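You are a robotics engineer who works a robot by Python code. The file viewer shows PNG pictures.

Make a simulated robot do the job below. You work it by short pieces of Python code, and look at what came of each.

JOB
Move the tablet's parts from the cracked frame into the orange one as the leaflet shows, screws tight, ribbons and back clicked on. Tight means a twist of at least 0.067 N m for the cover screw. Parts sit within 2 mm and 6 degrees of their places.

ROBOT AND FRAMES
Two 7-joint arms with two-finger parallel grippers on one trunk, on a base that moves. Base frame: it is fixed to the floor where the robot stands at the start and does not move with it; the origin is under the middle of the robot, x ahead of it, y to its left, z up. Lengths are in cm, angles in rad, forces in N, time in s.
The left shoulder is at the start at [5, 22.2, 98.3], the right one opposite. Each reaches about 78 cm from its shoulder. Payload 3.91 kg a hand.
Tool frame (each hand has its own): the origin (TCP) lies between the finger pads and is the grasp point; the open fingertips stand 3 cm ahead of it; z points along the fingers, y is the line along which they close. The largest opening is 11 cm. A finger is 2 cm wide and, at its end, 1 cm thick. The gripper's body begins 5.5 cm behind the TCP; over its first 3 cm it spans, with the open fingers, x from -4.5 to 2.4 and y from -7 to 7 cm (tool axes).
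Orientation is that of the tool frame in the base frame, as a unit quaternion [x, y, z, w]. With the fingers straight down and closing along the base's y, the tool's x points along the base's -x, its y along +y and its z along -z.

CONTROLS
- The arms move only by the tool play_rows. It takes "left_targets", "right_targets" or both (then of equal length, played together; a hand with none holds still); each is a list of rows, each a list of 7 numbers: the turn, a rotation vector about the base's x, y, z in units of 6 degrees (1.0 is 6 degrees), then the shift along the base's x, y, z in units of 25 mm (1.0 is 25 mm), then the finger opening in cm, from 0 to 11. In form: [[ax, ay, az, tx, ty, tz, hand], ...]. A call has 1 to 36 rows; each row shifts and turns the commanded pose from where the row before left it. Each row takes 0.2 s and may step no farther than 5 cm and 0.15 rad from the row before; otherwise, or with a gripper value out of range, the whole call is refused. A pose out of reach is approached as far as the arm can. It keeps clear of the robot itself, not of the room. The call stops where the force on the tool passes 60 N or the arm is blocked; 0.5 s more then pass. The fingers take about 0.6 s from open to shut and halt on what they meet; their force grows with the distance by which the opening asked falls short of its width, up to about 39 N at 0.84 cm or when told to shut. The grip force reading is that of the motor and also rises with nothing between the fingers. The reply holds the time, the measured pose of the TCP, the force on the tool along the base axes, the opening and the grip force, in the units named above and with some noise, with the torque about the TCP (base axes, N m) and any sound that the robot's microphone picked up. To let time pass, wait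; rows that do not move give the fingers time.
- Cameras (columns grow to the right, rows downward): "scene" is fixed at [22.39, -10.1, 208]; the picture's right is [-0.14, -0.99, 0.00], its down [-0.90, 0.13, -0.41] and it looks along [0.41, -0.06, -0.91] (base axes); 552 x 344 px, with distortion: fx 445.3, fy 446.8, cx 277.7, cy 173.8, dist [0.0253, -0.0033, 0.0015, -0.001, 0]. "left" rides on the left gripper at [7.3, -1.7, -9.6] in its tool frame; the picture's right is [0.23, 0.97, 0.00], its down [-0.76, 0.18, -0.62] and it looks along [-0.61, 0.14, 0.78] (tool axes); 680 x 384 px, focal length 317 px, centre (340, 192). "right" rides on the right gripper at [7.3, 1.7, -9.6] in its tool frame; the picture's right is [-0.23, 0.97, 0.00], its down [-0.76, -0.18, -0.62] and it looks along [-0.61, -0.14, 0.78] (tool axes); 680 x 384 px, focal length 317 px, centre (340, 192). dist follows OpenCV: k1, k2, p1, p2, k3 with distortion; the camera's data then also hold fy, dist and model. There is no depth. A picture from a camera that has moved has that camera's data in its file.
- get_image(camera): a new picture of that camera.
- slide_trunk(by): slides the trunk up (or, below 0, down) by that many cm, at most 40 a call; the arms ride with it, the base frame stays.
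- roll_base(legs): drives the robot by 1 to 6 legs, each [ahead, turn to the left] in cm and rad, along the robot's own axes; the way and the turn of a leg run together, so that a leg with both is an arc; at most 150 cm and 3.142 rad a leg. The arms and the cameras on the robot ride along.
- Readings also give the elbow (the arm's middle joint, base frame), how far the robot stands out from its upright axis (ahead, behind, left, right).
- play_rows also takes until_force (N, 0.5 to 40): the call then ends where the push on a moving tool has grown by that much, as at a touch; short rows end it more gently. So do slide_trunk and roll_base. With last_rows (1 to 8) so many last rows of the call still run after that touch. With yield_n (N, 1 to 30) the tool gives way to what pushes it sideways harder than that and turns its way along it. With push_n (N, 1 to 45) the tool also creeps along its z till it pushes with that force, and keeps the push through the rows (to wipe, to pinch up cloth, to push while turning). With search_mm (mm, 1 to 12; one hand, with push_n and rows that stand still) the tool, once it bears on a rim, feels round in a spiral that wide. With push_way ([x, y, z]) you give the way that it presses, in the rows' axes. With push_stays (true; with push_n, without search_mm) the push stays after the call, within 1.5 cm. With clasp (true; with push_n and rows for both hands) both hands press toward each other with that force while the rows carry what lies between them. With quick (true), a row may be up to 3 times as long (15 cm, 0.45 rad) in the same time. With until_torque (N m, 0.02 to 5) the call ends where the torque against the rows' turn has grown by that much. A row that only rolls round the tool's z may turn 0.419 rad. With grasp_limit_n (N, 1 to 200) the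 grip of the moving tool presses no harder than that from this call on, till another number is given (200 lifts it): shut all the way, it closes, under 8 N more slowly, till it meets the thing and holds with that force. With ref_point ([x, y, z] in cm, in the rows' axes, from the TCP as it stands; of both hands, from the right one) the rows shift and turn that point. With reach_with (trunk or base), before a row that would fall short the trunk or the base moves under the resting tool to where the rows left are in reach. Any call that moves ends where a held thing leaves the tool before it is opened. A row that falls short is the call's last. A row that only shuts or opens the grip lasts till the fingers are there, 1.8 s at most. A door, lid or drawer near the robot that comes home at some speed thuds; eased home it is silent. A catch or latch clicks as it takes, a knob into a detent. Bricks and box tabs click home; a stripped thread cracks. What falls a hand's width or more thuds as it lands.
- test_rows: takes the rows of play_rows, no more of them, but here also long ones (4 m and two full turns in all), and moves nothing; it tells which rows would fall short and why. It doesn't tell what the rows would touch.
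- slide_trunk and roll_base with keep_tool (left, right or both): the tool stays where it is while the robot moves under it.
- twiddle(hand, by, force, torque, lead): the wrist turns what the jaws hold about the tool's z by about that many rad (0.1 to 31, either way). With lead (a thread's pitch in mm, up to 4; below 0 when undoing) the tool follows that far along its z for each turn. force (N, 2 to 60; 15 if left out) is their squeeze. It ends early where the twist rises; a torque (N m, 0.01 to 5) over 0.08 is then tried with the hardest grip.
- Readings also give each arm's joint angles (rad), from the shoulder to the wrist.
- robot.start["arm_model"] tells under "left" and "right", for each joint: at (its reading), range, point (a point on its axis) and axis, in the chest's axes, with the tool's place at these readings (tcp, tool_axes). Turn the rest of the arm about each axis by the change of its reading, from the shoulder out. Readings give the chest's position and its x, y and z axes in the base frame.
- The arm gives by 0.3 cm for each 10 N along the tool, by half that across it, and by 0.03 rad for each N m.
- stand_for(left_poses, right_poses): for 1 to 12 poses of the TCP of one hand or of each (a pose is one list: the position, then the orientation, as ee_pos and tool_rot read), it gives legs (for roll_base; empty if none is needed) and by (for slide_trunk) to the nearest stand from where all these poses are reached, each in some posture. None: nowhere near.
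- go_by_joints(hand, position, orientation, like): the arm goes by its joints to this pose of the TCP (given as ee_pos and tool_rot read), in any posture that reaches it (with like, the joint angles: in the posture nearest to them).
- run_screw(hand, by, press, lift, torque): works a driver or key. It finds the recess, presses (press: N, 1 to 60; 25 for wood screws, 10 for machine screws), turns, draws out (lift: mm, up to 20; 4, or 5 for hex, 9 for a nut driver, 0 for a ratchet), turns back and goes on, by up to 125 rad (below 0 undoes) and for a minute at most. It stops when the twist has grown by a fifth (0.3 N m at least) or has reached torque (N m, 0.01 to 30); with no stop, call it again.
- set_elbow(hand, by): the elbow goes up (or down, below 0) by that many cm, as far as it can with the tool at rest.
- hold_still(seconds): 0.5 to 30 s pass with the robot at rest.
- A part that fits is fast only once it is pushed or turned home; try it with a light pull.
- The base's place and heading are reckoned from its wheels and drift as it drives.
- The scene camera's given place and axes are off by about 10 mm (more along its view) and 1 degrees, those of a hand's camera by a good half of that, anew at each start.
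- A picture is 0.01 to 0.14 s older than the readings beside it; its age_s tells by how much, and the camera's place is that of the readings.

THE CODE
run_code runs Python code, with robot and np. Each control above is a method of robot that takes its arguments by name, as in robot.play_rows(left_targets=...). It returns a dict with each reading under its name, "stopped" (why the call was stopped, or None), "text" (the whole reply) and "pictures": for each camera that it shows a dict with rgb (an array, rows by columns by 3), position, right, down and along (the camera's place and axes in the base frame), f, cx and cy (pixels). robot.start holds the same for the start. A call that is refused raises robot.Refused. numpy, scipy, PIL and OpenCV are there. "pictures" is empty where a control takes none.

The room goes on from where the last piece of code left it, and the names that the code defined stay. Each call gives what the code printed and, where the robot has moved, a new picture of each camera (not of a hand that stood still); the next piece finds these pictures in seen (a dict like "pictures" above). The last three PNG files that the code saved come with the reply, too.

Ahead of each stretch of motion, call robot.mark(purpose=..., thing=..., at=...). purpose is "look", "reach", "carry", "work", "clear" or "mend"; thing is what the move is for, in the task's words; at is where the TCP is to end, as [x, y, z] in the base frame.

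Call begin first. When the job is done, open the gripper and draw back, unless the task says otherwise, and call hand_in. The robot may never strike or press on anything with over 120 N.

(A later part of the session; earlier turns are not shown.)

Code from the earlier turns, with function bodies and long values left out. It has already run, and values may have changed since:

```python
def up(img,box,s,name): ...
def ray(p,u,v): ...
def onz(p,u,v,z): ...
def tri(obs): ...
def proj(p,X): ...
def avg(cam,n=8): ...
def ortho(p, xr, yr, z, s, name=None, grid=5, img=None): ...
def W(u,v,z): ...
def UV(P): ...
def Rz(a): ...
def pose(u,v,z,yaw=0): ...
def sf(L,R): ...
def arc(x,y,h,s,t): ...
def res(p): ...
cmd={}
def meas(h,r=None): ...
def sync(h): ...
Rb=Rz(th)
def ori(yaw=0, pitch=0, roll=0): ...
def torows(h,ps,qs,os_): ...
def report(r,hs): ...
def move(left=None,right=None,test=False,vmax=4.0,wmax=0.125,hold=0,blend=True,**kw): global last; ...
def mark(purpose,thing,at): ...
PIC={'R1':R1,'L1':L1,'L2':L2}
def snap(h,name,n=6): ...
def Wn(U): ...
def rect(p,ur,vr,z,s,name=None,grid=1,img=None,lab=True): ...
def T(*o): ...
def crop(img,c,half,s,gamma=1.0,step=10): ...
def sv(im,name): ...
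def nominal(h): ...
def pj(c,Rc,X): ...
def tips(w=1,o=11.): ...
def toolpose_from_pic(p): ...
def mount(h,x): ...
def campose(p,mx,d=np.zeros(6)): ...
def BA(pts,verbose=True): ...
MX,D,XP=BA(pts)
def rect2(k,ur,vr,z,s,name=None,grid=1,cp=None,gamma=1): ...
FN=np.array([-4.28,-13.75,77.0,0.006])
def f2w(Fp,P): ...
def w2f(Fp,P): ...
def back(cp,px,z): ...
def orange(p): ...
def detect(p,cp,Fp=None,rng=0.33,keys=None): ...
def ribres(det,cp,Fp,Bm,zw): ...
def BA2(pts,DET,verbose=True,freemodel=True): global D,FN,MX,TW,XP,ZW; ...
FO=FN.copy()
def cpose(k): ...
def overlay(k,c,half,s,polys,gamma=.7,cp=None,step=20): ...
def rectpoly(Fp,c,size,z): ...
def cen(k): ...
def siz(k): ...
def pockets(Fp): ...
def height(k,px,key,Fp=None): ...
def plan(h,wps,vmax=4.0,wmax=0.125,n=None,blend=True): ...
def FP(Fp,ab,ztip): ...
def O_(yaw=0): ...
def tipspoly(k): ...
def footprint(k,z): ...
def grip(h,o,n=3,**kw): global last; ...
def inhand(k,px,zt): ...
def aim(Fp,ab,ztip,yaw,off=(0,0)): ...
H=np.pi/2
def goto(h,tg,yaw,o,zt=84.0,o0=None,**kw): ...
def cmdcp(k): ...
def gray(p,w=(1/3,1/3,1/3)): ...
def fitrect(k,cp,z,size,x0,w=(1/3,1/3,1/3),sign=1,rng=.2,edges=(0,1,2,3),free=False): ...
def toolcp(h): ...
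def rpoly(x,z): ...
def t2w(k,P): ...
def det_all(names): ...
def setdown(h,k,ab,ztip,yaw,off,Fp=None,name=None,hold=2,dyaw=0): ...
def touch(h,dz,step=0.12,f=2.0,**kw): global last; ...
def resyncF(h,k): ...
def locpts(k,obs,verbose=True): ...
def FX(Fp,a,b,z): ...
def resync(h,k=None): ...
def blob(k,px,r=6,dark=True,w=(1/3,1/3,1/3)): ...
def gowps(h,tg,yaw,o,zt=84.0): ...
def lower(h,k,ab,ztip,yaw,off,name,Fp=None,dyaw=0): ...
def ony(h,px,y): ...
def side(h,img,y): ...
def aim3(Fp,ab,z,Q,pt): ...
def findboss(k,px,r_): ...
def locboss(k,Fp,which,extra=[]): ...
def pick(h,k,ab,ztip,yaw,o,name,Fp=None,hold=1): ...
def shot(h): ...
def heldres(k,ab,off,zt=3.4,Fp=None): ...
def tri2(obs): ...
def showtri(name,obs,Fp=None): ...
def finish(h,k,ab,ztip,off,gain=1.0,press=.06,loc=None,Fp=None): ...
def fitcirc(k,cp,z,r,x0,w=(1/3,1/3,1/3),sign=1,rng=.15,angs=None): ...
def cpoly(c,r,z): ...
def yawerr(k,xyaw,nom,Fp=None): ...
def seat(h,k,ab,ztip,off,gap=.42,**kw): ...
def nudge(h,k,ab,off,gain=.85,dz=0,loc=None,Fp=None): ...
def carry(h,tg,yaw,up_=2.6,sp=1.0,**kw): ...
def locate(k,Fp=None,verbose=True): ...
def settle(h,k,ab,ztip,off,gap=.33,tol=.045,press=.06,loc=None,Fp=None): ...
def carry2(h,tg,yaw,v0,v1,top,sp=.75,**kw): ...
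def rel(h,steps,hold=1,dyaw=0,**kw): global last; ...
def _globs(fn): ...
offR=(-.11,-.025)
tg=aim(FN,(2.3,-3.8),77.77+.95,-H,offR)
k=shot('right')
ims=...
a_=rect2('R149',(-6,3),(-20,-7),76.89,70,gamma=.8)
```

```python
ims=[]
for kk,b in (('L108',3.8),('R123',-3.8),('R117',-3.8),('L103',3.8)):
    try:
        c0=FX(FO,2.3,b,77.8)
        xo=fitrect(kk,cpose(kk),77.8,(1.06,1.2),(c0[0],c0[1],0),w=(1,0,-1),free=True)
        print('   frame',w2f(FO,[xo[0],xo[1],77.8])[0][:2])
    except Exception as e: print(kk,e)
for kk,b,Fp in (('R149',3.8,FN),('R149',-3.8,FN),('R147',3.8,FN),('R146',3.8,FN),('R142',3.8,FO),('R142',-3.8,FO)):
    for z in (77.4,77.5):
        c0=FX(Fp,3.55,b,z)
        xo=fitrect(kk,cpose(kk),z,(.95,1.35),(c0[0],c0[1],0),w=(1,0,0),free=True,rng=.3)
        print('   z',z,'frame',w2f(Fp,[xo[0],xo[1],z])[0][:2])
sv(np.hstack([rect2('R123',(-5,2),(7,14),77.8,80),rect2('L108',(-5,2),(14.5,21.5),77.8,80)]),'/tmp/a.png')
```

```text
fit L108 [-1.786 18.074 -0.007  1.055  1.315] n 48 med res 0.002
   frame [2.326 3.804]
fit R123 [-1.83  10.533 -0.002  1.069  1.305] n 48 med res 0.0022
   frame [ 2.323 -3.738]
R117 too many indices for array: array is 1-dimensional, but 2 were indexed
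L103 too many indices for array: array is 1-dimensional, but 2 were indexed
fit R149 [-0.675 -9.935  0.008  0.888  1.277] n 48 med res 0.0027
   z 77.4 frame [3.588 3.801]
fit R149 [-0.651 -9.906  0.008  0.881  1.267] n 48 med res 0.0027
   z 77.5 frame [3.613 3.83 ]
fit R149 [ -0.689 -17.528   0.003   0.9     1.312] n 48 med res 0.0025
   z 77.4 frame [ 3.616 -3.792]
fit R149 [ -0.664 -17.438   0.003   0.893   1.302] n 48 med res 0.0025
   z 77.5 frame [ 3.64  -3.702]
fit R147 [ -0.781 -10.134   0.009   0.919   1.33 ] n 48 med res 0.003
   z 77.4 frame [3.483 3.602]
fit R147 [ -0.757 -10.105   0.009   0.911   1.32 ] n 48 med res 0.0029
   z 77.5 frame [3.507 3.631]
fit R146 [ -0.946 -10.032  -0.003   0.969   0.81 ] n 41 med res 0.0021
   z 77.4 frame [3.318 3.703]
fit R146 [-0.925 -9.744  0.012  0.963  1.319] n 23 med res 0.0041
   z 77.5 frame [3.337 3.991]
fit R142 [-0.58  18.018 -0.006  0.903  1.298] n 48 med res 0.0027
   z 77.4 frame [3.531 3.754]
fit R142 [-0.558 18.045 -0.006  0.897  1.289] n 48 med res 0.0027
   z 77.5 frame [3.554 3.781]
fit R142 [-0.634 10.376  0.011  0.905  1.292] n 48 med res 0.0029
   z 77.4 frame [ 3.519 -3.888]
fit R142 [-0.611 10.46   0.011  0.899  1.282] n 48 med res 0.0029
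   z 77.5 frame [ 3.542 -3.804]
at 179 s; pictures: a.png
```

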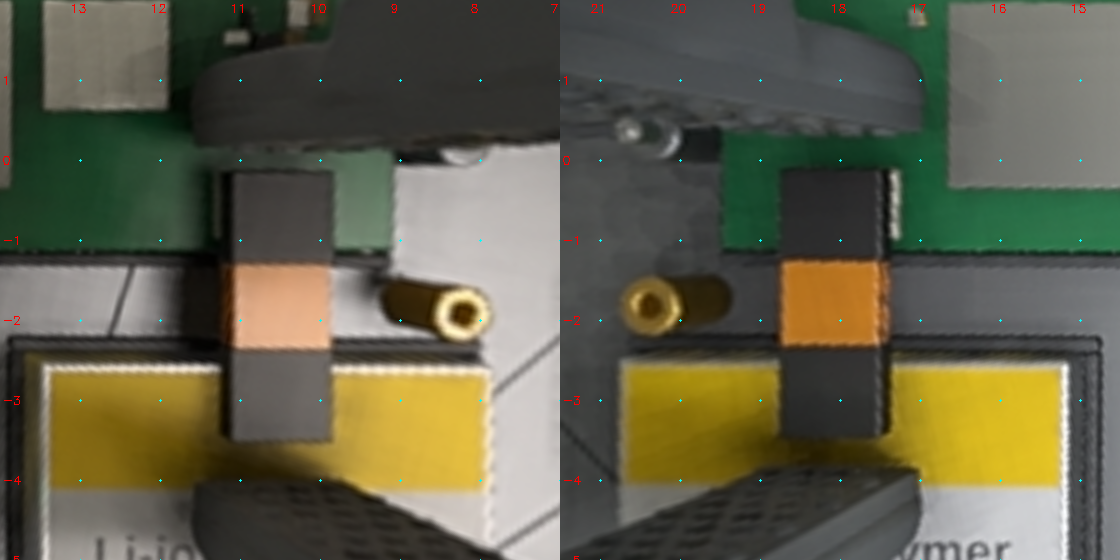

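```python
k='R153'
k=finish('right',k,(2.33,-3.8),77.76,offR,gain=.6,press=.04)
xo=fitrect(k,toolcp('right'),2.95,(1.2,1.05),(-.1,0,0),w=(1,0,-1),free=True)
sv(overlay(k,(350,140),(70,45),7,[(rectpoly(FN,(2.33,-3.8),(3.4,1.2),77.79),(0,255,0))]),'/tmp/a.png')
```

```text
t=180.2 stop=None
 right uvz=[ -2.064 -17.657  80.98 ] err=[-0.139 -0.247  0.26 ] rerr=[-0.002 -0.003 -0.   ] F=[-0.3  0.3  1. ] T=[-0.    0.01  0.01] op=3.33 g=15.1 j=[ 1.76  0.91 -1.73  2.15 -1.48  1.5  -0.33]
  >> right joints allow a turn about the tool's z of: [3.316, -2.618]
R154 DOWN off by [ 0.043 -0.011] tip above seat 0.14
fit R154 [-0.06  -0.023 -0.008  1.265  1.052] n 48 med res 0.003
at 180 s; pictures: scene, right, a.png
```

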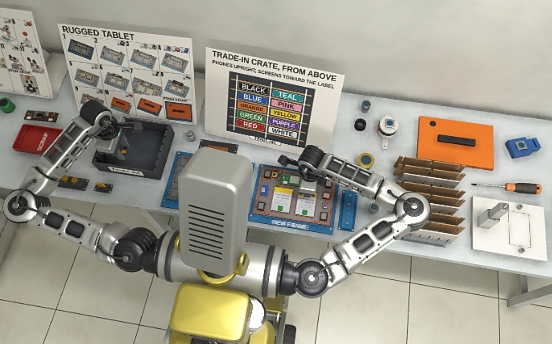

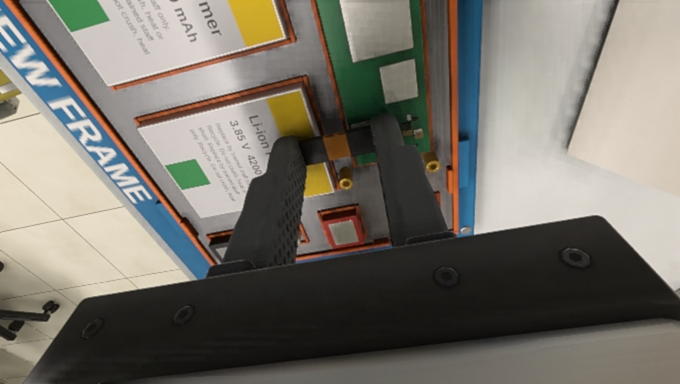

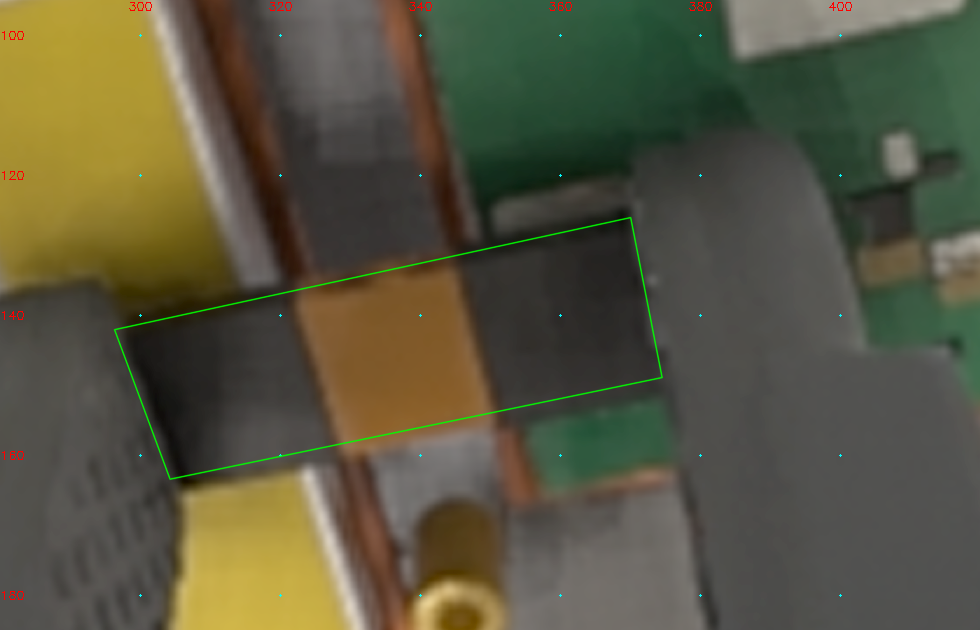

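```python
mark('work','right ribbon',aim(FN,(2.33,-3.8),77.75,-H,offR))
r=touch('right',.3,step=.1,f=4.0)
k=shot('right');locate(k)
print(heldres(k,np.array((2.33,-3.8)),offR,zt=3.1))
xo=fitrect(k,toolcp('right'),2.95,(1.2,1.05),(-.1,0,0),w=(1,0,-1),free=True)
sv(overlay(k,(350,140),(70,45),7,[(rectpoly(FN,(2.33,-3.8),(3.4,1.2),77.79),(0,255,0))]),'/tmp/a.png')
```

```text
t=181.5 stop=stopped in row 3 (right hand): the force on the tool changed by as much as was asked; the commanded pose now lies on the row's line, as far along as the tool got
 right uvz=[ -1.963 -17.645  80.87 ] err=[-0.038 -0.236  0.45 ] rerr=[-0.003 -0.    -0.   ] F=[0.8 0.5 0.5] T=[0.   0.02 0.01] op=3.33 g=15.4 j=[ 1.76  0.91 -1.73  2.15 -1.48  1.5  -0.33]
  >> right joints allow a turn about the tool's z of: [3.316, -2.618]
  >> heard: snap
  >> stopped in row 3 (right hand): the force on the tool changed by as much as was asked; the commanded pose now lies on the row's line, as far along as the tool got
R155 n 150 rms 0.0106 d [ 0.094  0.19  -0.023 -0.002  0.003  0.002] sd [0.006 0.005 0.007] 
  tcp [ -1.926 -17.385  80.796] minus cmd [-0.     0.024 -0.074] rot [-0.005  0.003  0.002]
(array([0.015, 0.018]), np.float64(77.79616737223795))
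fit R155 [-0.061 -0.023 -0.011  1.261  1.051] n 48 med res 0.0032
at 181 s; pictures: scene, a.png
```

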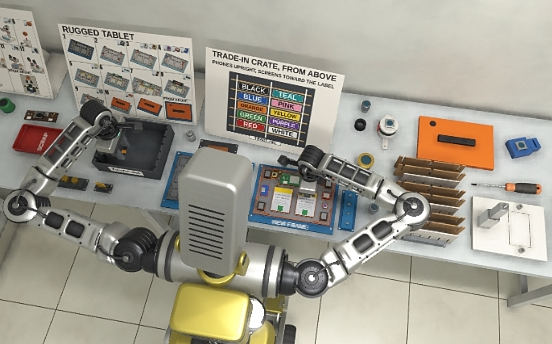

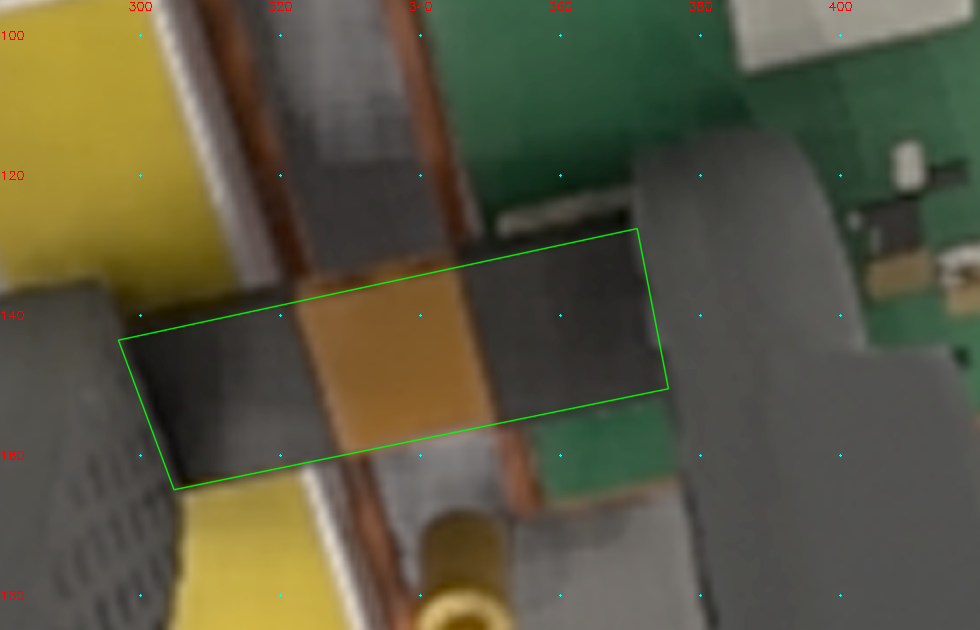

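```python
resync('right',k)
r=robot.play_rows(right_targets=[[0,0,0,0,0,.04/2.5,3.0]]*6,until_force=1.2);last=r;report(r,['right'])
k=shot('right');locate(k)
print(heldres(k,np.array((2.33,-3.8)),offR,zt=3.1))
xo=fitrect(k,toolcp('right'),2.95,(1.2,1.05),(-.1,0,0),w=(1,0,-1),free=True)
```

```text
t=182.9 stop=stopped in row 4 (right hand): the force on the tool changed by as much as was asked; the commanded pose now lies on the row's line, as far along as the tool got
 right uvz=[ -1.963 -17.645  80.87 ] err=[-0.037 -0.26   0.074] rerr=[-0.003 -0.    -0.   ] F=[ 0.4  0.8 -0.1] T=[-0.01  0.02 -0.01] op=3.33 g=15.2 j=[ 1.76  0.91 -1.73  2.15 -1.48  1.5  -0.33]
  >> right joints allow a turn about the tool's z of: [3.316, -2.618]
  >> stopped in row 4 (right hand): the force on the tool changed by as much as was asked; the commanded pose now lies on the row's line, as far along as the tool got
R156 n 150 rms 0.0104 d [ 0.093  0.191 -0.026 -0.002  0.003  0.002] sd [0.006 0.005 0.007] 
  tcp [ -1.926 -17.386  80.796] minus cmd [-0.    -0.001 -0.   ] rot [-0.005  0.003  0.002]
(array([0.015, 0.018]), np.float64(77.79595169385829))
fit R156 [-0.052 -0.023 -0.009  1.279  1.051] n 48 med res 0.0033
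at 183 s; pictures: scene
```

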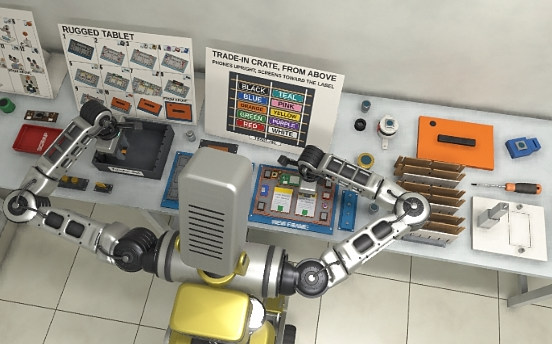

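```python
resync('right',k)
tgR=W(-6,-37,87.5)
mark('clear','right ribbon',tgR)
grip('right',4.0,n=2)
p0=cmd['right'][0]
move(right=[(p0+[0,0,1.3],None,None,1.4),(p0+Rb.apply([0,-2.5,3.6]),None,None,2.6),(tgR,O_(-H),1.8,4.2)],hold=0)
kR=shot('right');print(kR)
offL=(-.089,.019)
tg=aim(FN,(2.33,3.8),77.80+.95,H,offL)
mark('carry','left ribbon',aim(FN,(2.33,3.8),77.75,H,offL))
sync('left')
move(left=[(W(-2,26,88.6),None,None,3.8),(W(-2,-6.5,84),O_(H),None,3.8),(tg+[0,0,.7],None,None,1.9),(tg,None,None,.8)],hold=1)
k=shot('left');locate(k)
xo=fitrect(k,toolcp('left'),2.95,(1.2,1.05),(-.1,0,0),w=(1,0,-1),free=True)
print(heldres(k,np.array((2.33,3.8)),offL,zt=3.1))
sv(overlay(k,(330,130),(70,45),7,[(rectpoly(FN,(2.33,3.8),(3.4,1.2),77.51),(0,255,0))]),'/tmp/a.png')
```

```text
t=183.6 stop=None
 right uvz=[ -1.963 -17.645  80.87 ] err=[-0.037 -0.26   0.074] rerr=[-0.003 -0.    -0.   ] F=[-0.3  0.1 -0.6] T=[0.03 0.02 0.02] op=4.03 g=0.1 j=[ 1.76  0.91 -1.73  2.15 -1.48  1.5  -0.33]
  >> right joints allow a turn about the tool's z of: [3.316, -2.618]
t=185.6 stop=None
 right uvz=[ -6.202 -37.274  87.63 ] err=[-0.202 -0.274  0.13 ] rerr=[-0.002  0.001  0.002] F=[-0.4 -0.7 -0.2] T=[ 0.04  0.03 -0.01] op=1.80 g=0.1 j=[ 1.87  1.54 -1.57  2.12 -1.4   1.82 -0.96]
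  >> right joints allow a turn about the tool's z of: [3.84, -1.92]
R157
t=189.4 stop=None
 left uvz=[ -1.682 -10.053  81.94 ] err=[ 0.233 -0.035  0.19 ] rerr=[ 0.  0. -0.] F=[-0.1  0.5 -0.5] T=[ 0.04  0.02 -0.01] op=3.33 g=15.5 j=[ 1.91 -0.1  -1.83  1.51 -1.21  1.31 -0.06]
  >> left joints allow a turn about the tool's z of: [2.967, -3.316]
L158 n 180 rms 0.0094 d [ 0.063 -0.104 -0.151  0.002  0.001  0.   ] sd [0.007 0.006 0.007] 
  tcp [ -1.654 -10.143  81.769] minus cmd [ 0.261 -0.125  0.019] rot [0.001 0.001 0.001]
fit L158 [-0.097  0.02   0.     1.317  1.054] n 46 med res 0.0019
(array([ 0.259, -0.121]), np.float64(78.76923078038459))
at 189 s; pictures: scene, right, left, a.png
```

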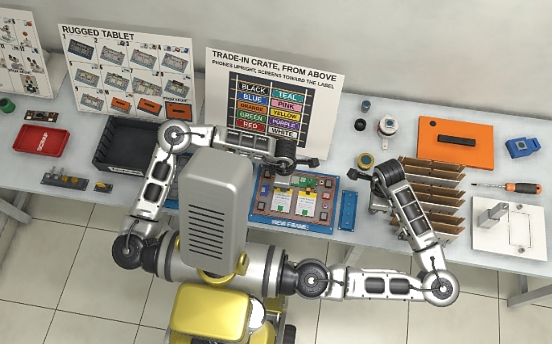

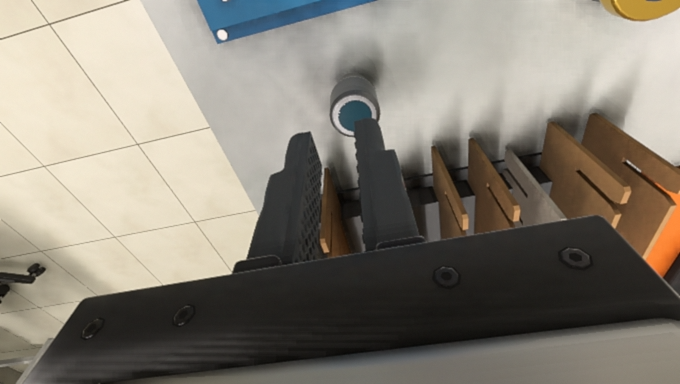

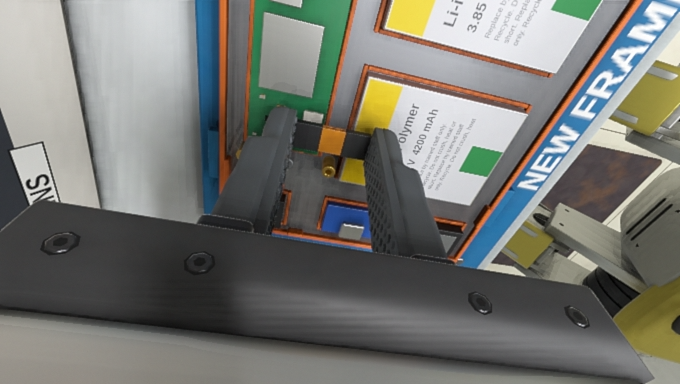

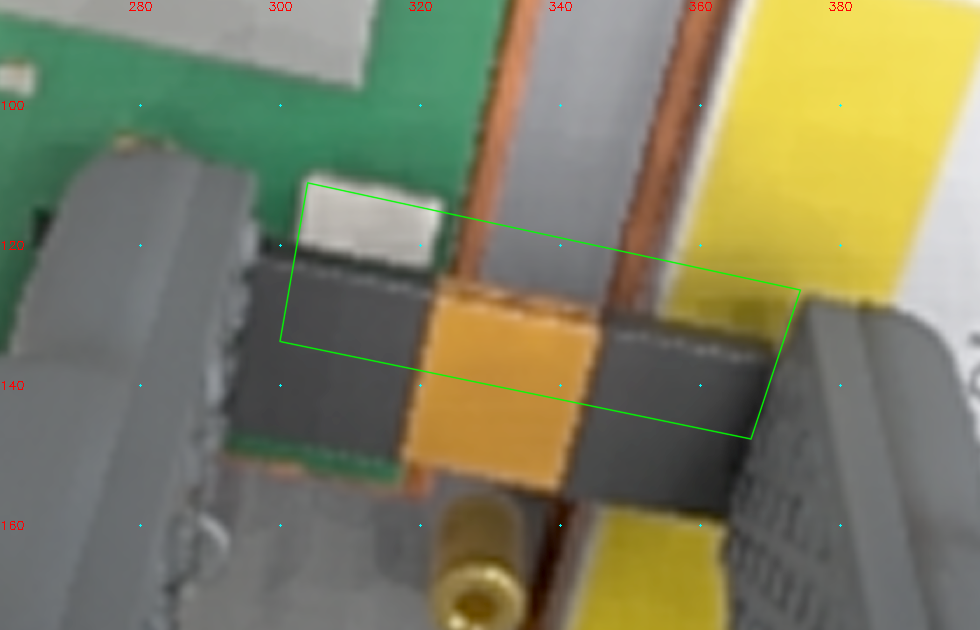

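```python
offL=(-.12,.02);abL=np.array((2.33,3.8))
e,z=heldres(k,abL,offL,zt=3.1);resync('left',k);dz=z-(77.85+.25);g=.9
rel('left',[(-e[0]*g*a,-e[1]*g*a,-dz*b) for a,b in((.4,.15),(.35,.25),(.25,.25),(0,.2),(0,.15))],hold=1)
k=shot('left');locate(k);print(heldres(k,abL,offL,zt=3.1))
sv(overlay(k,(330,130),(70,45),7,[(rectpoly(FN,abL,(3.4,1.2),77.51),(0,255,0))]),'/tmp/a.png')
```

```text
t=190.8 stop=None
 left uvz=[ -2.134 -10.05   81.27 ] err=[-0.248  0.012  0.17 ] rerr=[-0.001 -0.002 -0.   ] F=[ 1.3 -0.2  0. ] T=[-0.   -0.03  0.  ] op=3.33 g=15.3 j=[ 1.91 -0.1  -1.86  1.53 -1.21  1.28 -0.05]
  >> left joints allow a turn about the tool's z of: [2.967, -3.316]
L159 n 172 rms 0.0107 d [ 0.074 -0.04  -0.123  0.001  0.002  0.   ] sd [0.007 0.005 0.006] 
  tcp [ -2.033 -10.07   81.073] minus cmd [-0.147 -0.008 -0.027] rot [-0.    -0.     0.001]
(array([-0.119, -0.022]), np.float64(78.07265124595139))
at 191 s; pictures: scene, left, a.png
```

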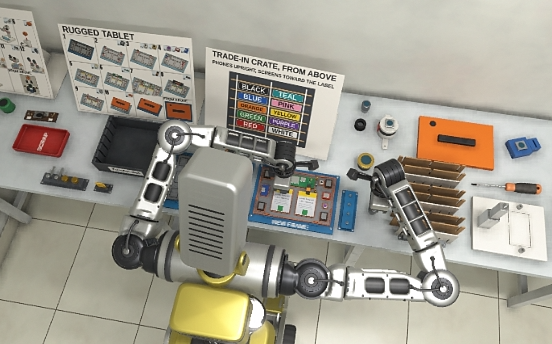

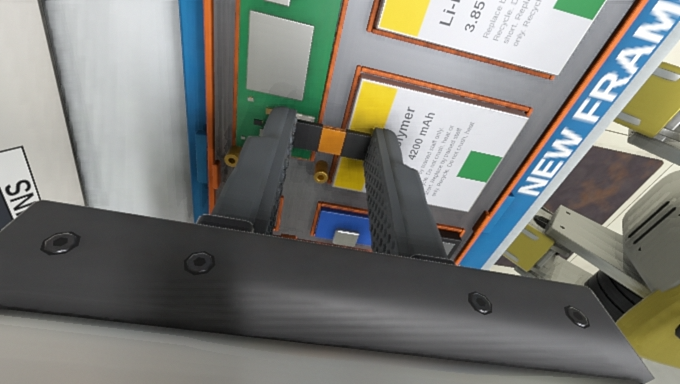

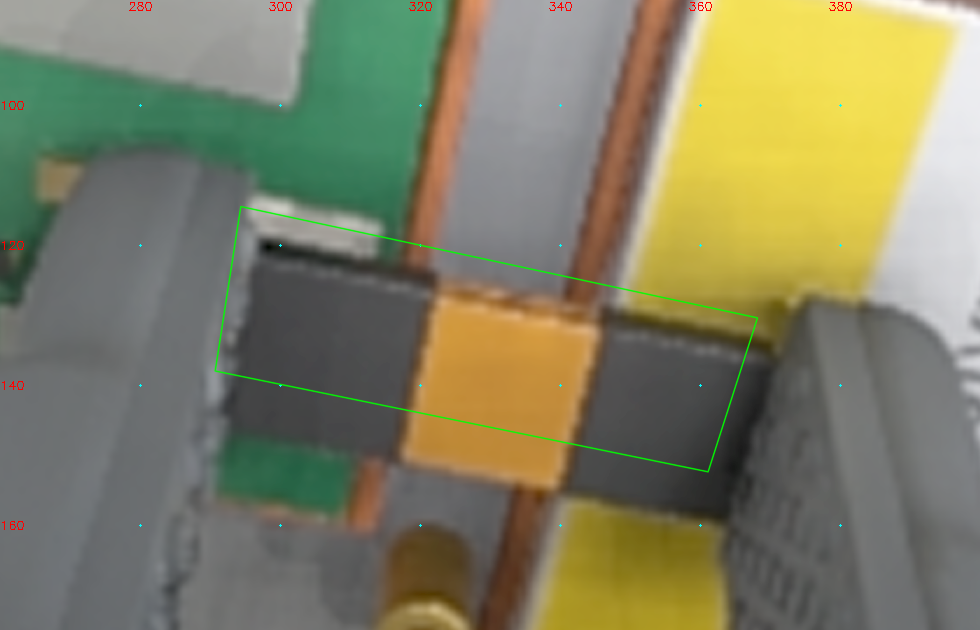

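```python
resync('left',k)
mark('work','left ribbon',aim(FN,abL,77.72,H,offL))
rows=[[0,0,0,*(Rb.apply(s)/2.5),3.0] for s in [(.04,.01,-.03),(.03,0,-.05),(0,0,-.1),(0,0,-.1),(0,0,-.1),(0,0,-.1),(0,0,-.1)]]
r=robot.play_rows(left_targets=rows,until_force=4.5);last=r;report(r,['left'])
k=shot('left');locate(k);print(heldres(k,abL,offL,zt=3.1));resync('left',k)
sv(overlay(k,(330,130),(70,45),7,[(rectpoly(FN,abL,(3.4,1.2),77.84),(0,255,0))]),'/tmp/a.png')
```

```text
t=192.9 stop=stopped in row 7 (left hand): the force on the tool changed by as much as was asked; the commanded pose now lies on the row's line, as far along as the tool got
 left uvz=[ -1.897 -10.1    80.74 ] err=[ 0.136 -0.031 -0.333] rerr=[ 0.  0. -0.] F=[ 0.7  0.7 -1.3] T=[-0.03  0.03 -0.04] op=3.33 g=15.4 j=[ 1.9  -0.1  -1.86  1.52 -1.21  1.28 -0.05]
  >> left joints allow a turn about the tool's z of: [2.967, -3.316]
  >> heard: snap
  >> stopped in row 7 (left hand): the force on the tool changed by as much as was asked; the commanded pose now lies on the row's line, as far along as the tool got
L160 n 171 rms 0.0102 d [ 0.01   0.033 -0.026 -0.     0.002  0.001] sd [0.006 0.005 0.007] 
  tcp [ -1.898 -10.067  80.778] minus cmd [ 0.135  0.002 -0.294] rot [-0.001  0.002  0.001]
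(array([ 0.008, -0.02 ]), np.float64(77.77839692034021))
at 193 s; pictures: scene, a.png
```

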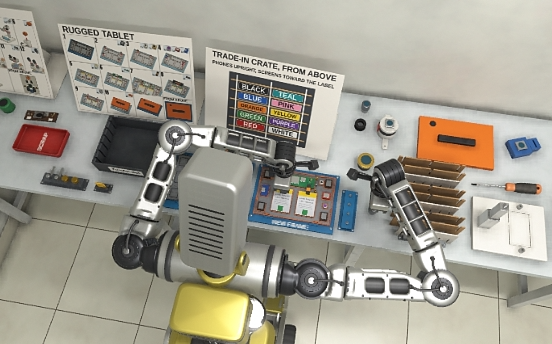

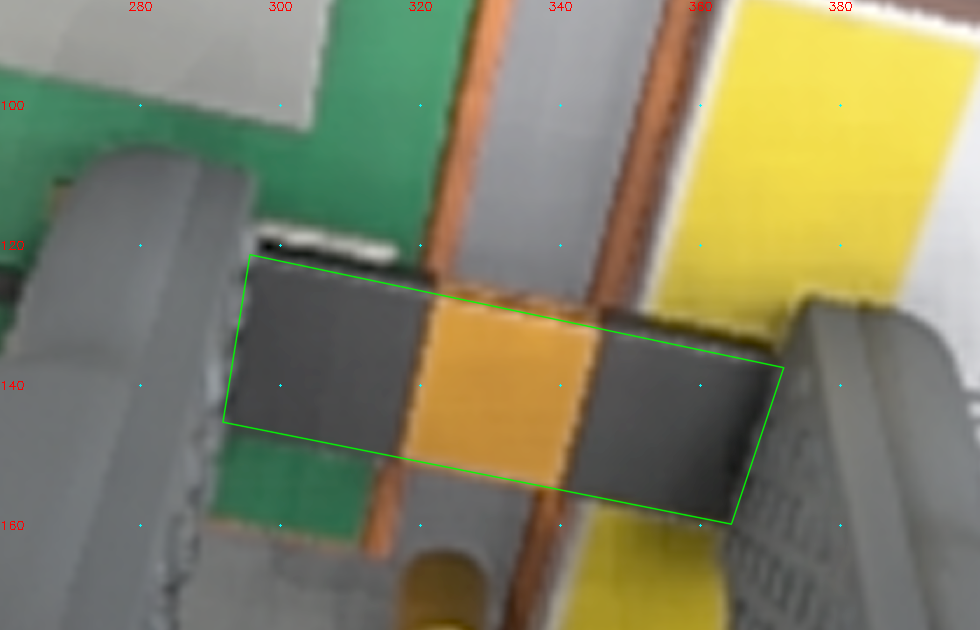

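```python
mark('clear','left ribbon',cmd['left'][0]+[0,0,1.3])
grip('left',4.0,n=2)
kk=shot('left');locate(kk)
sv(overlay(kk,(330,110),(150,100),4,[(rectpoly(FN,abL,(3.4,1.2),77.84),(0,255,0))]),'/tmp/a.png')
tg=W(8.33,14.25,80.6)
mark('reach','cover',W(8.33,14.25,79.06))
move(left=gowps('left',tg,H,2.7,zt=83.5),hold=1)
k=shot('left');print(k)
```

```text
t=193.6 stop=None
 left uvz=[ -1.897 -10.1    80.74 ] err=[ 0.001 -0.033 -0.038] rerr=[ 0.  0. -0.] F=[ 0.4 -0.2  0.4] T=[ 0.01 -0.02  0.01] op=4.00 g=0.0 j=[ 1.9  -0.1  -1.86  1.52 -1.21  1.28 -0.05]
  >> left joints allow a turn about the tool's z of: [2.967, -3.316]
L161 n 171 rms 0.0098 d [ 0.007  0.03  -0.025  0.     0.002  0.   ] sd [0.006 0.005 0.007] 
  tcp [ -1.902 -10.07   80.776] minus cmd [-0.004 -0.003 -0.002] rot [-0.     0.003  0.001]
t=196.1 stop=None
 left uvz=[ 8.159 14.432 80.54 ] err=[-0.171  0.182 -0.06 ] rerr=[-0.003 -0.    -0.   ] F=[ 0.2 -0.9 -0.4] T=[-0.01 -0.    0.02] op=2.71 g=0.0 j=[ 1.89  0.58 -1.96  1.68 -1.32  1.33 -0.56]
  >> left joints allow a turn about the tool's z of: [2.443, -3.84]
L162
at 196 s; pictures: scene, left, a.png
```

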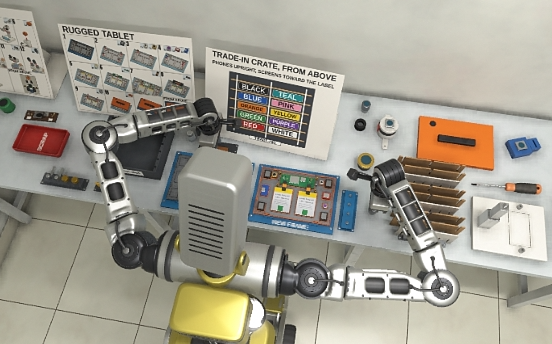

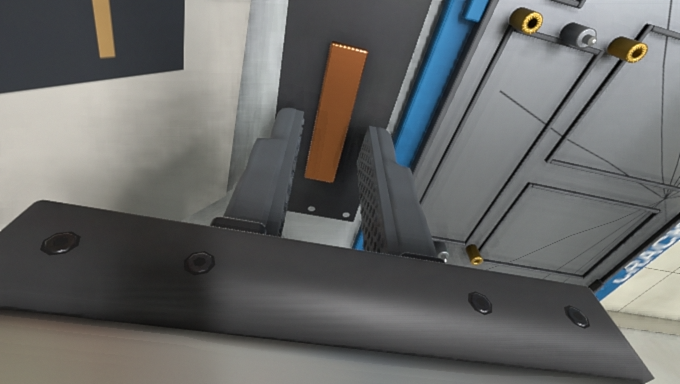

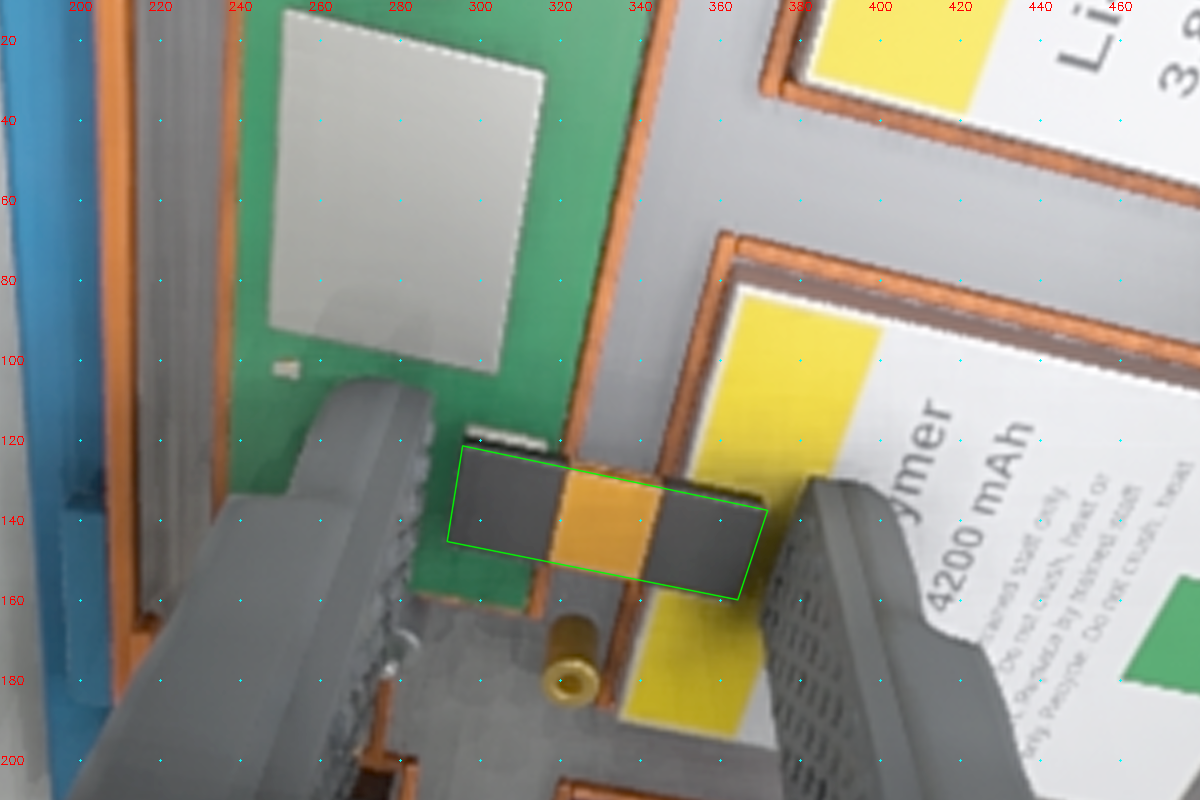

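```python
locboss(k,FO,[0,1,3])
ZBAR=79.06-2.72
x=fitrect(k,cpose(k),ZBAR,(1.6,7.0),(8.35,14.2,0),w=(1,0,-1),free=True)
sv(overlay(k,(335,115),(110,115),4,[(rpoly(x,ZBAR),(0,255,0))]),'/tmp/a.png')
for kk in('L15','L16'):
    print(tipspoly(kk)[0]); fitrect(kk,cpose(kk),ZBAR,(1.6,7.0),(8.35,14.2,0),w=(1,0,-1),free=True)
```

```text
[array([530.697,  24.253]), array([634.998,  54.129]), array([477.149, 260.618])]
L162 res px [ 0.2  0.1  0.  -0.4 -0.5  0.2] d [ 0.099 -0.178  0.111 -0.001 -0.    -0.001] 
  tcp [ 8.271 14.276 80.614] minus cmd [-0.059  0.026  0.014]
fit L162 [ 8.316 14.12  -0.003  1.566  6.934] n 48 med res 0.0051
[ 8.334 14.146 79.056]
fit L15 [ 8.339 14.105  0.003  1.531  6.902] n 41 med res 0.0047
[ 8.33  14.296 79.136]
fit L16 [ 8.269 14.299 -0.001  1.574  6.947] n 46 med res 0.0055
at 196 s; pictures: a.png
```

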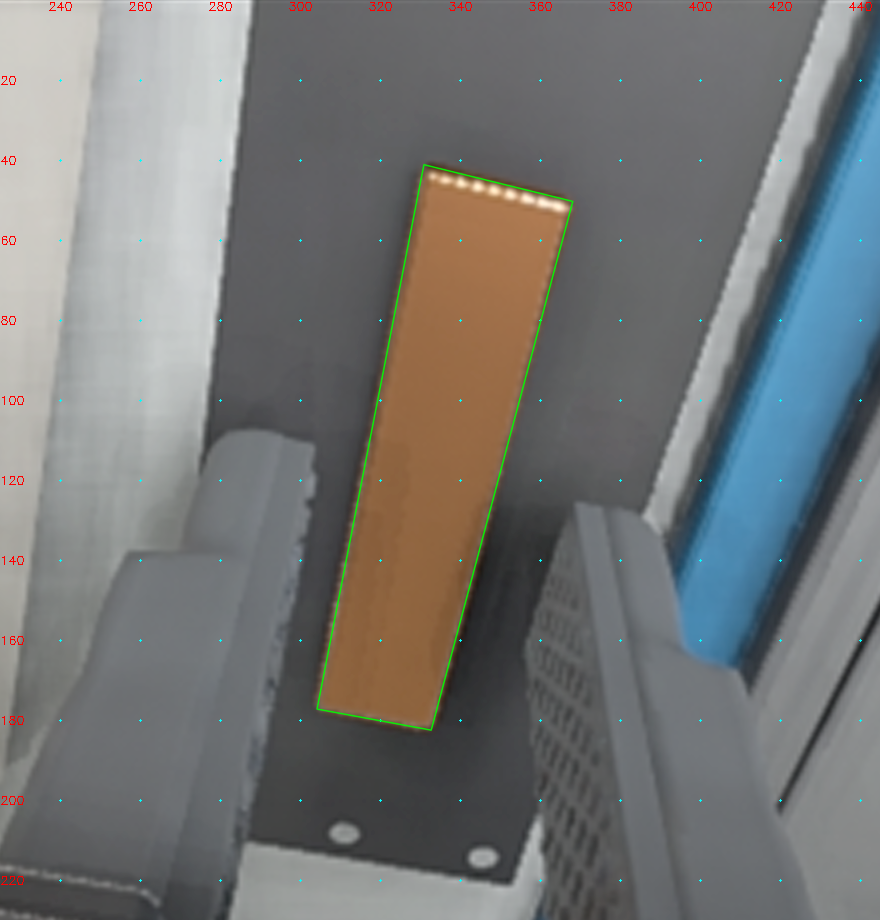

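```python
resync('left',k)
tg=W(8.31,14.12,79.07);dz=cmd['left'][0][2]-tg[2]
move(left=[(tg+[0,0,dz*.6],O_(H),None,.6),(tg,None,None,.45)],hold=1)
grip('left',1.1)
k=shot('left');locboss(k,FO,[0,1,3])
xb=fitrect(k,toolcp('left'),2.72,(7,1.6),(0,0,0),w=(1,0,-1),free=True)
```

```text
t=197.4 stop=None
 left uvz=[ 8.243 14.333 79.18 ] err=[-0.067  0.213  0.11 ] rerr=[-0.004 -0.002 -0.   ] F=[0.4 0.8 1.4] T=[ 0.01  0.03 -0.02] op=2.70 g=0.1 j=[ 1.86  0.57 -1.97  1.67 -1.35  1.31 -0.55]
  >> left joints allow a turn about the tool's z of: [2.443, -3.665]
t=198.4 stop=None
 left uvz=[ 8.23 14.34 79.19] err=[-0.08  0.22  0.12] rerr=[-0.004 -0.002 -0.   ] F=[1.  0.6 2.2] T=[0.03 0.02 0.02] op=1.52 g=18.8 j=[ 1.86  0.56 -1.97  1.67 -1.35  1.31 -0.55]
  >> left joints allow a turn about the tool's z of: [2.443, -3.665]
[array([552.545,  40.793]), array([666.621,  72.725]), array([478.6  , 274.937])]
L163 res px [ 0.7 -1.4 -2.4 -0.4  2.6  3.2] d [ 0.089 -0.144  0.248  0.024  0.001  0.012] 
  tcp [ 8.339 14.175 79.353] minus cmd [0.029 0.055 0.283]
fit L163 [ 0.006  0.002 -0.008  6.915  1.535] n 41 med res 0.0051
at 198 s; pictures: scene, left
```

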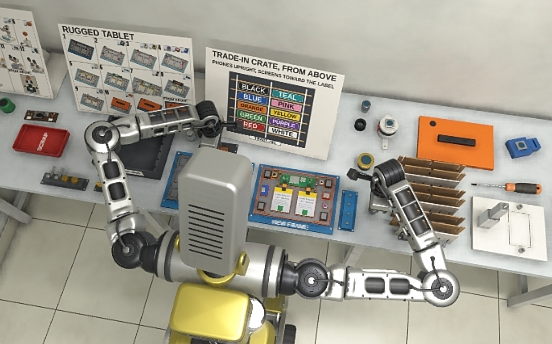

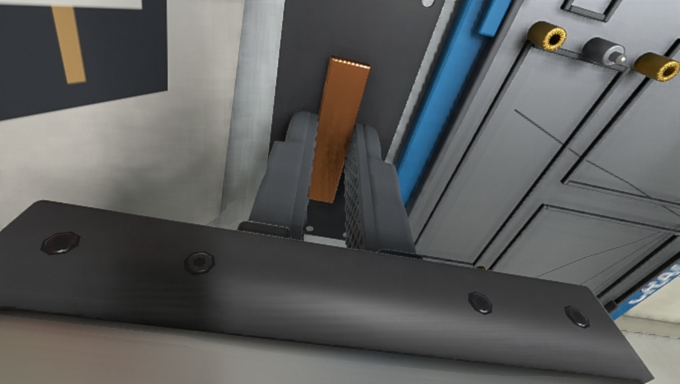

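```python
locboss(k,FO,[0,1])
cp=toolcp('left')
hs_=[blob(k,p_,r=3.5,dark=False) for p_ in((311,229),(345,235))]
for zt in(3.0,3.1,3.2):
    print(zt,[back(cp,p_,zt).round(3) for p_ in hs_])
sv(np.hstack([crop(PIC[k]['rgb'],(328,225),(35,30),9,.7),crop(PIC[k]['rgb'],(420,30),(35,30),9,.7)]),'/tmp/a.png')
# the same holes from the hover picture, in bench coordinates
h2=[blob('L162',p_,r=3.5,dark=False) for p_ in((311,208),(346,214))]
for z in(75.8,75.9,76.0): print(z,[back(cpose('L162'),p_,z).round(3) for p_ in h2])
sv(np.hstack([PIC['L12']['rgb'],PIC['L13']['rgb']]),'/tmp/b.png')
```

```text
[array([552.545,  40.793]), array([666.621,  72.725])]
L163 res px [ 0.  -0.1 -0.  -0. ] d [ 0.036 -0.201 -0.065  0.    -0.     0.001] 
  tcp [ 8.286 14.118 79.041] minus cmd [-0.024 -0.002 -0.029]
3.0 [array([[-5.784, -0.001,  3.   ]]), array([[-5.809,  2.054,  3.   ]])]
3.1 [array([[-5.884,  0.009,  3.1  ]]), array([[-5.909,  2.08 ,  3.1  ]])]
3.2 [array([[-5.984,  0.018,  3.2  ]]), array([[-6.009,  2.106,  3.2  ]])]
75.8 [array([[ 8.343, 20.161, 75.8  ]]), array([[ 6.186, 20.182, 75.8  ]])]
75.9 [array([[ 8.351, 20.074, 75.9  ]]), array([[ 6.209, 20.094, 75.9  ]])]
76.0 [array([[ 8.358, 19.986, 76.   ]]), array([[ 6.231, 20.006, 76.   ]])]
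at 198 s; pictures: a.png, b.png
```

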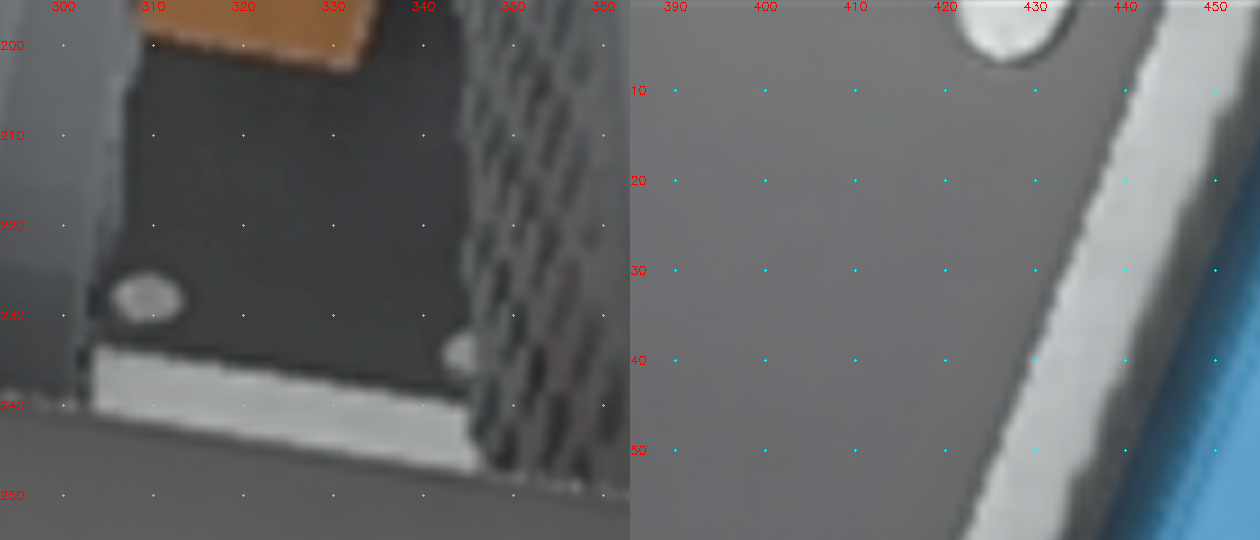

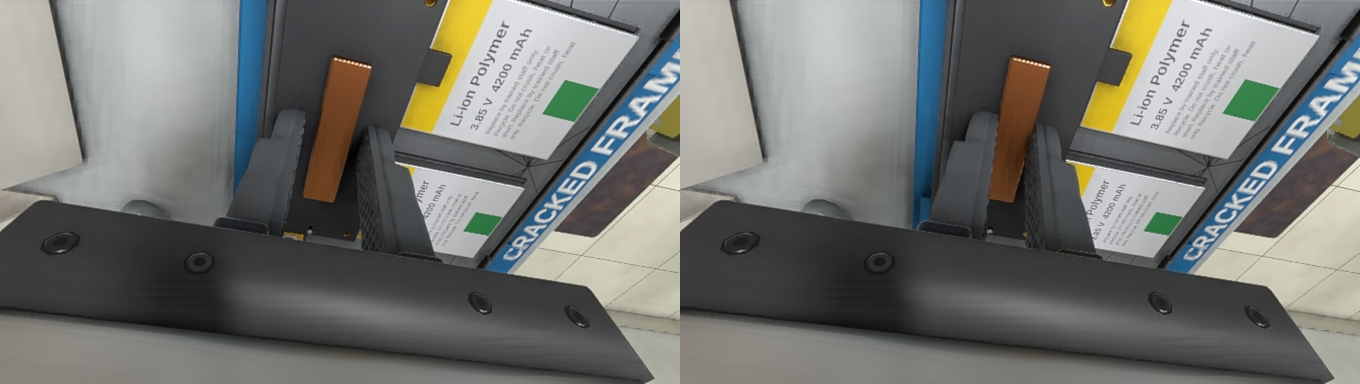

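```python
print(back(cp,(427.7,0.2),3.2),back(cp,(426.3,6.6),3.2),back(cp,(421.6,0),3.2),back(cp,(434,0),3.2))
offC=(0.0,0.005);abC=np.array((4.415,0.0))
resync('left',k)
tg=aim(FN,abC,79.2,H,offC)
mark('carry','cover',aim(FN,abC,78.2,H,offC))
p0=cmd['left'][0]
move(left=[(p0+[0,0,1.4],None,None,.9),(W(7.6,12.5,83.2),None,None,1.8),(W(1.0,-10.7,83.6),O_(H),None,3.0),(tg+[0,0,.7],None,None,1.5),(tg,None,None,.7)],hold=1)
k=shot('left');locate(k)
xb=fitrect(k,toolcp('left'),2.72,(7,1.6),(0,0,0),w=(1,0,-1),free=True)
print(heldres(k,abC,offC,zt=3.2),yawerr(k,xb[2],0))
```

```text
[[5.902 2.13  3.2  ]] [[5.71  2.159 3.2  ]] [[5.86  1.921 3.2  ]] [[5.958 2.341 3.2  ]]
t=200.2 stop=stopped in row 7 (left hand): the held thing left the tool; the commanded pose is now the measured one
 left uvz=[ 6.687  9.788 83.59 ] err=[ 6.552 23.528  1.39 ] rerr=[-0.004 -0.002 -0.   ] F=[ 0.5  0.8 -0.3] T=[ 0.05  0.01 -0.03] op=1.02 g=0.1 j=[ 1.93  0.47 -1.91  1.68 -1.26  1.37 -0.46]
  >> left joints allow a turn about the tool's z of: [2.443, -3.665]
  >> stopped in row 7 (left hand): the held thing left the tool; the commanded pose is now the measured one
few ribs 0
fit L164 [-0.161 -0.168  0.061  6.972  1.626] n 4 med res 0.0021
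(array([ 6.462, 23.546]), np.float64(80.55976802822602)) -0.06009581611107251
at 200 s; pictures: scene, left
```

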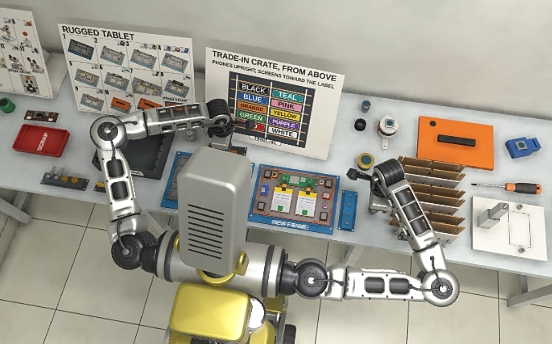

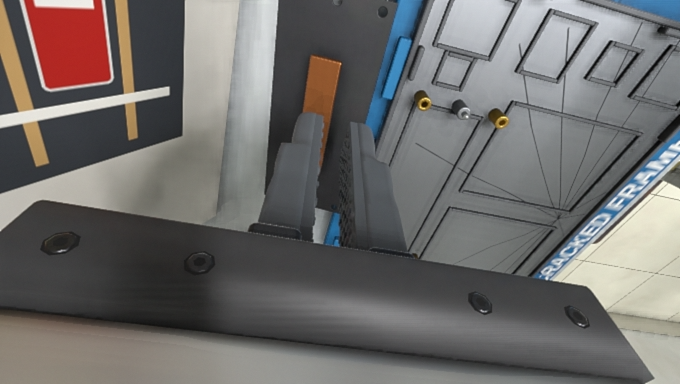

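```python
print(last['text'])
locboss(k,FO,[0,1])
sv(crop(PIC[k]['rgb'],(360,125),(130,125),4,.7,step=20),'/tmp/a.png')
s_=avg('scene',8)
sv(crop(s_['rgb'],(220,155),(50,35),12,.8,step=10),'/tmp/b.png')
```

```text
clock: 200.2
left_ee_pos: [88.34, -1.7, 83.59]
left_tool_rot: [-0.588, 0.809, -0.002, -0.001]
left_wrist_force: [0.7, 0.6, -0.3]
left_torque: [0.05, -0.01, -0.03]
left_opening: 1.02
left_grasp_force: 0.1
left_joint angles: [1.934, 0.471, -1.913, 1.679, -1.262, 1.372, -0.456]
left_elbow: [81.95, 26.26, 107.77]
right_ee_pos: [61.78, -42.52, 87.53]
right_tool_rot: [0.809, 0.588, -0.002, 0.001]
right_wrist_force: [0.4, 0.3, 0.3]
right_torque: [0.02, 0.01, 0.0]
right_opening: 1.8
right_grasp_force: 0.1
right_joint angles: [1.866, 1.539, -1.571, 2.128, -1.407, 1.817, -0.955]
right_elbow: [34.88, -48.78, 99.41]
left joints allow a turn about the tool's z of: [2.443, -3.665]
trunk travel left (down, up): [-22.7, 25.6]
robot x, y, heading: [43.38, 2.9, -0.305]
stands out: [50.5, 29.3, 40.7, 58.1]
chest position: [42.82, 2.83, 98.48]
chest axes: [[0.9539, -0.3002, 0.0], [0.3002, 0.9539, 0.0007], [-0.0002, -0.0006, 1.0]]
stopped in row 7 (left hand): the held thing left the tool; the commanded pose is now the measured one
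[array([424.056, 103.968]), array([501.915, 122.092])]
L164 res px [ 0.1 -0.  -0.2 -0. ] d [ 0.048 -0.038 -0.072 -0.    -0.001  0.   ] 
  tcp [ 6.77   9.745 83.487] minus cmd [ 0.083 -0.042 -0.103]
at 200 s; pictures: a.png, b.png
```

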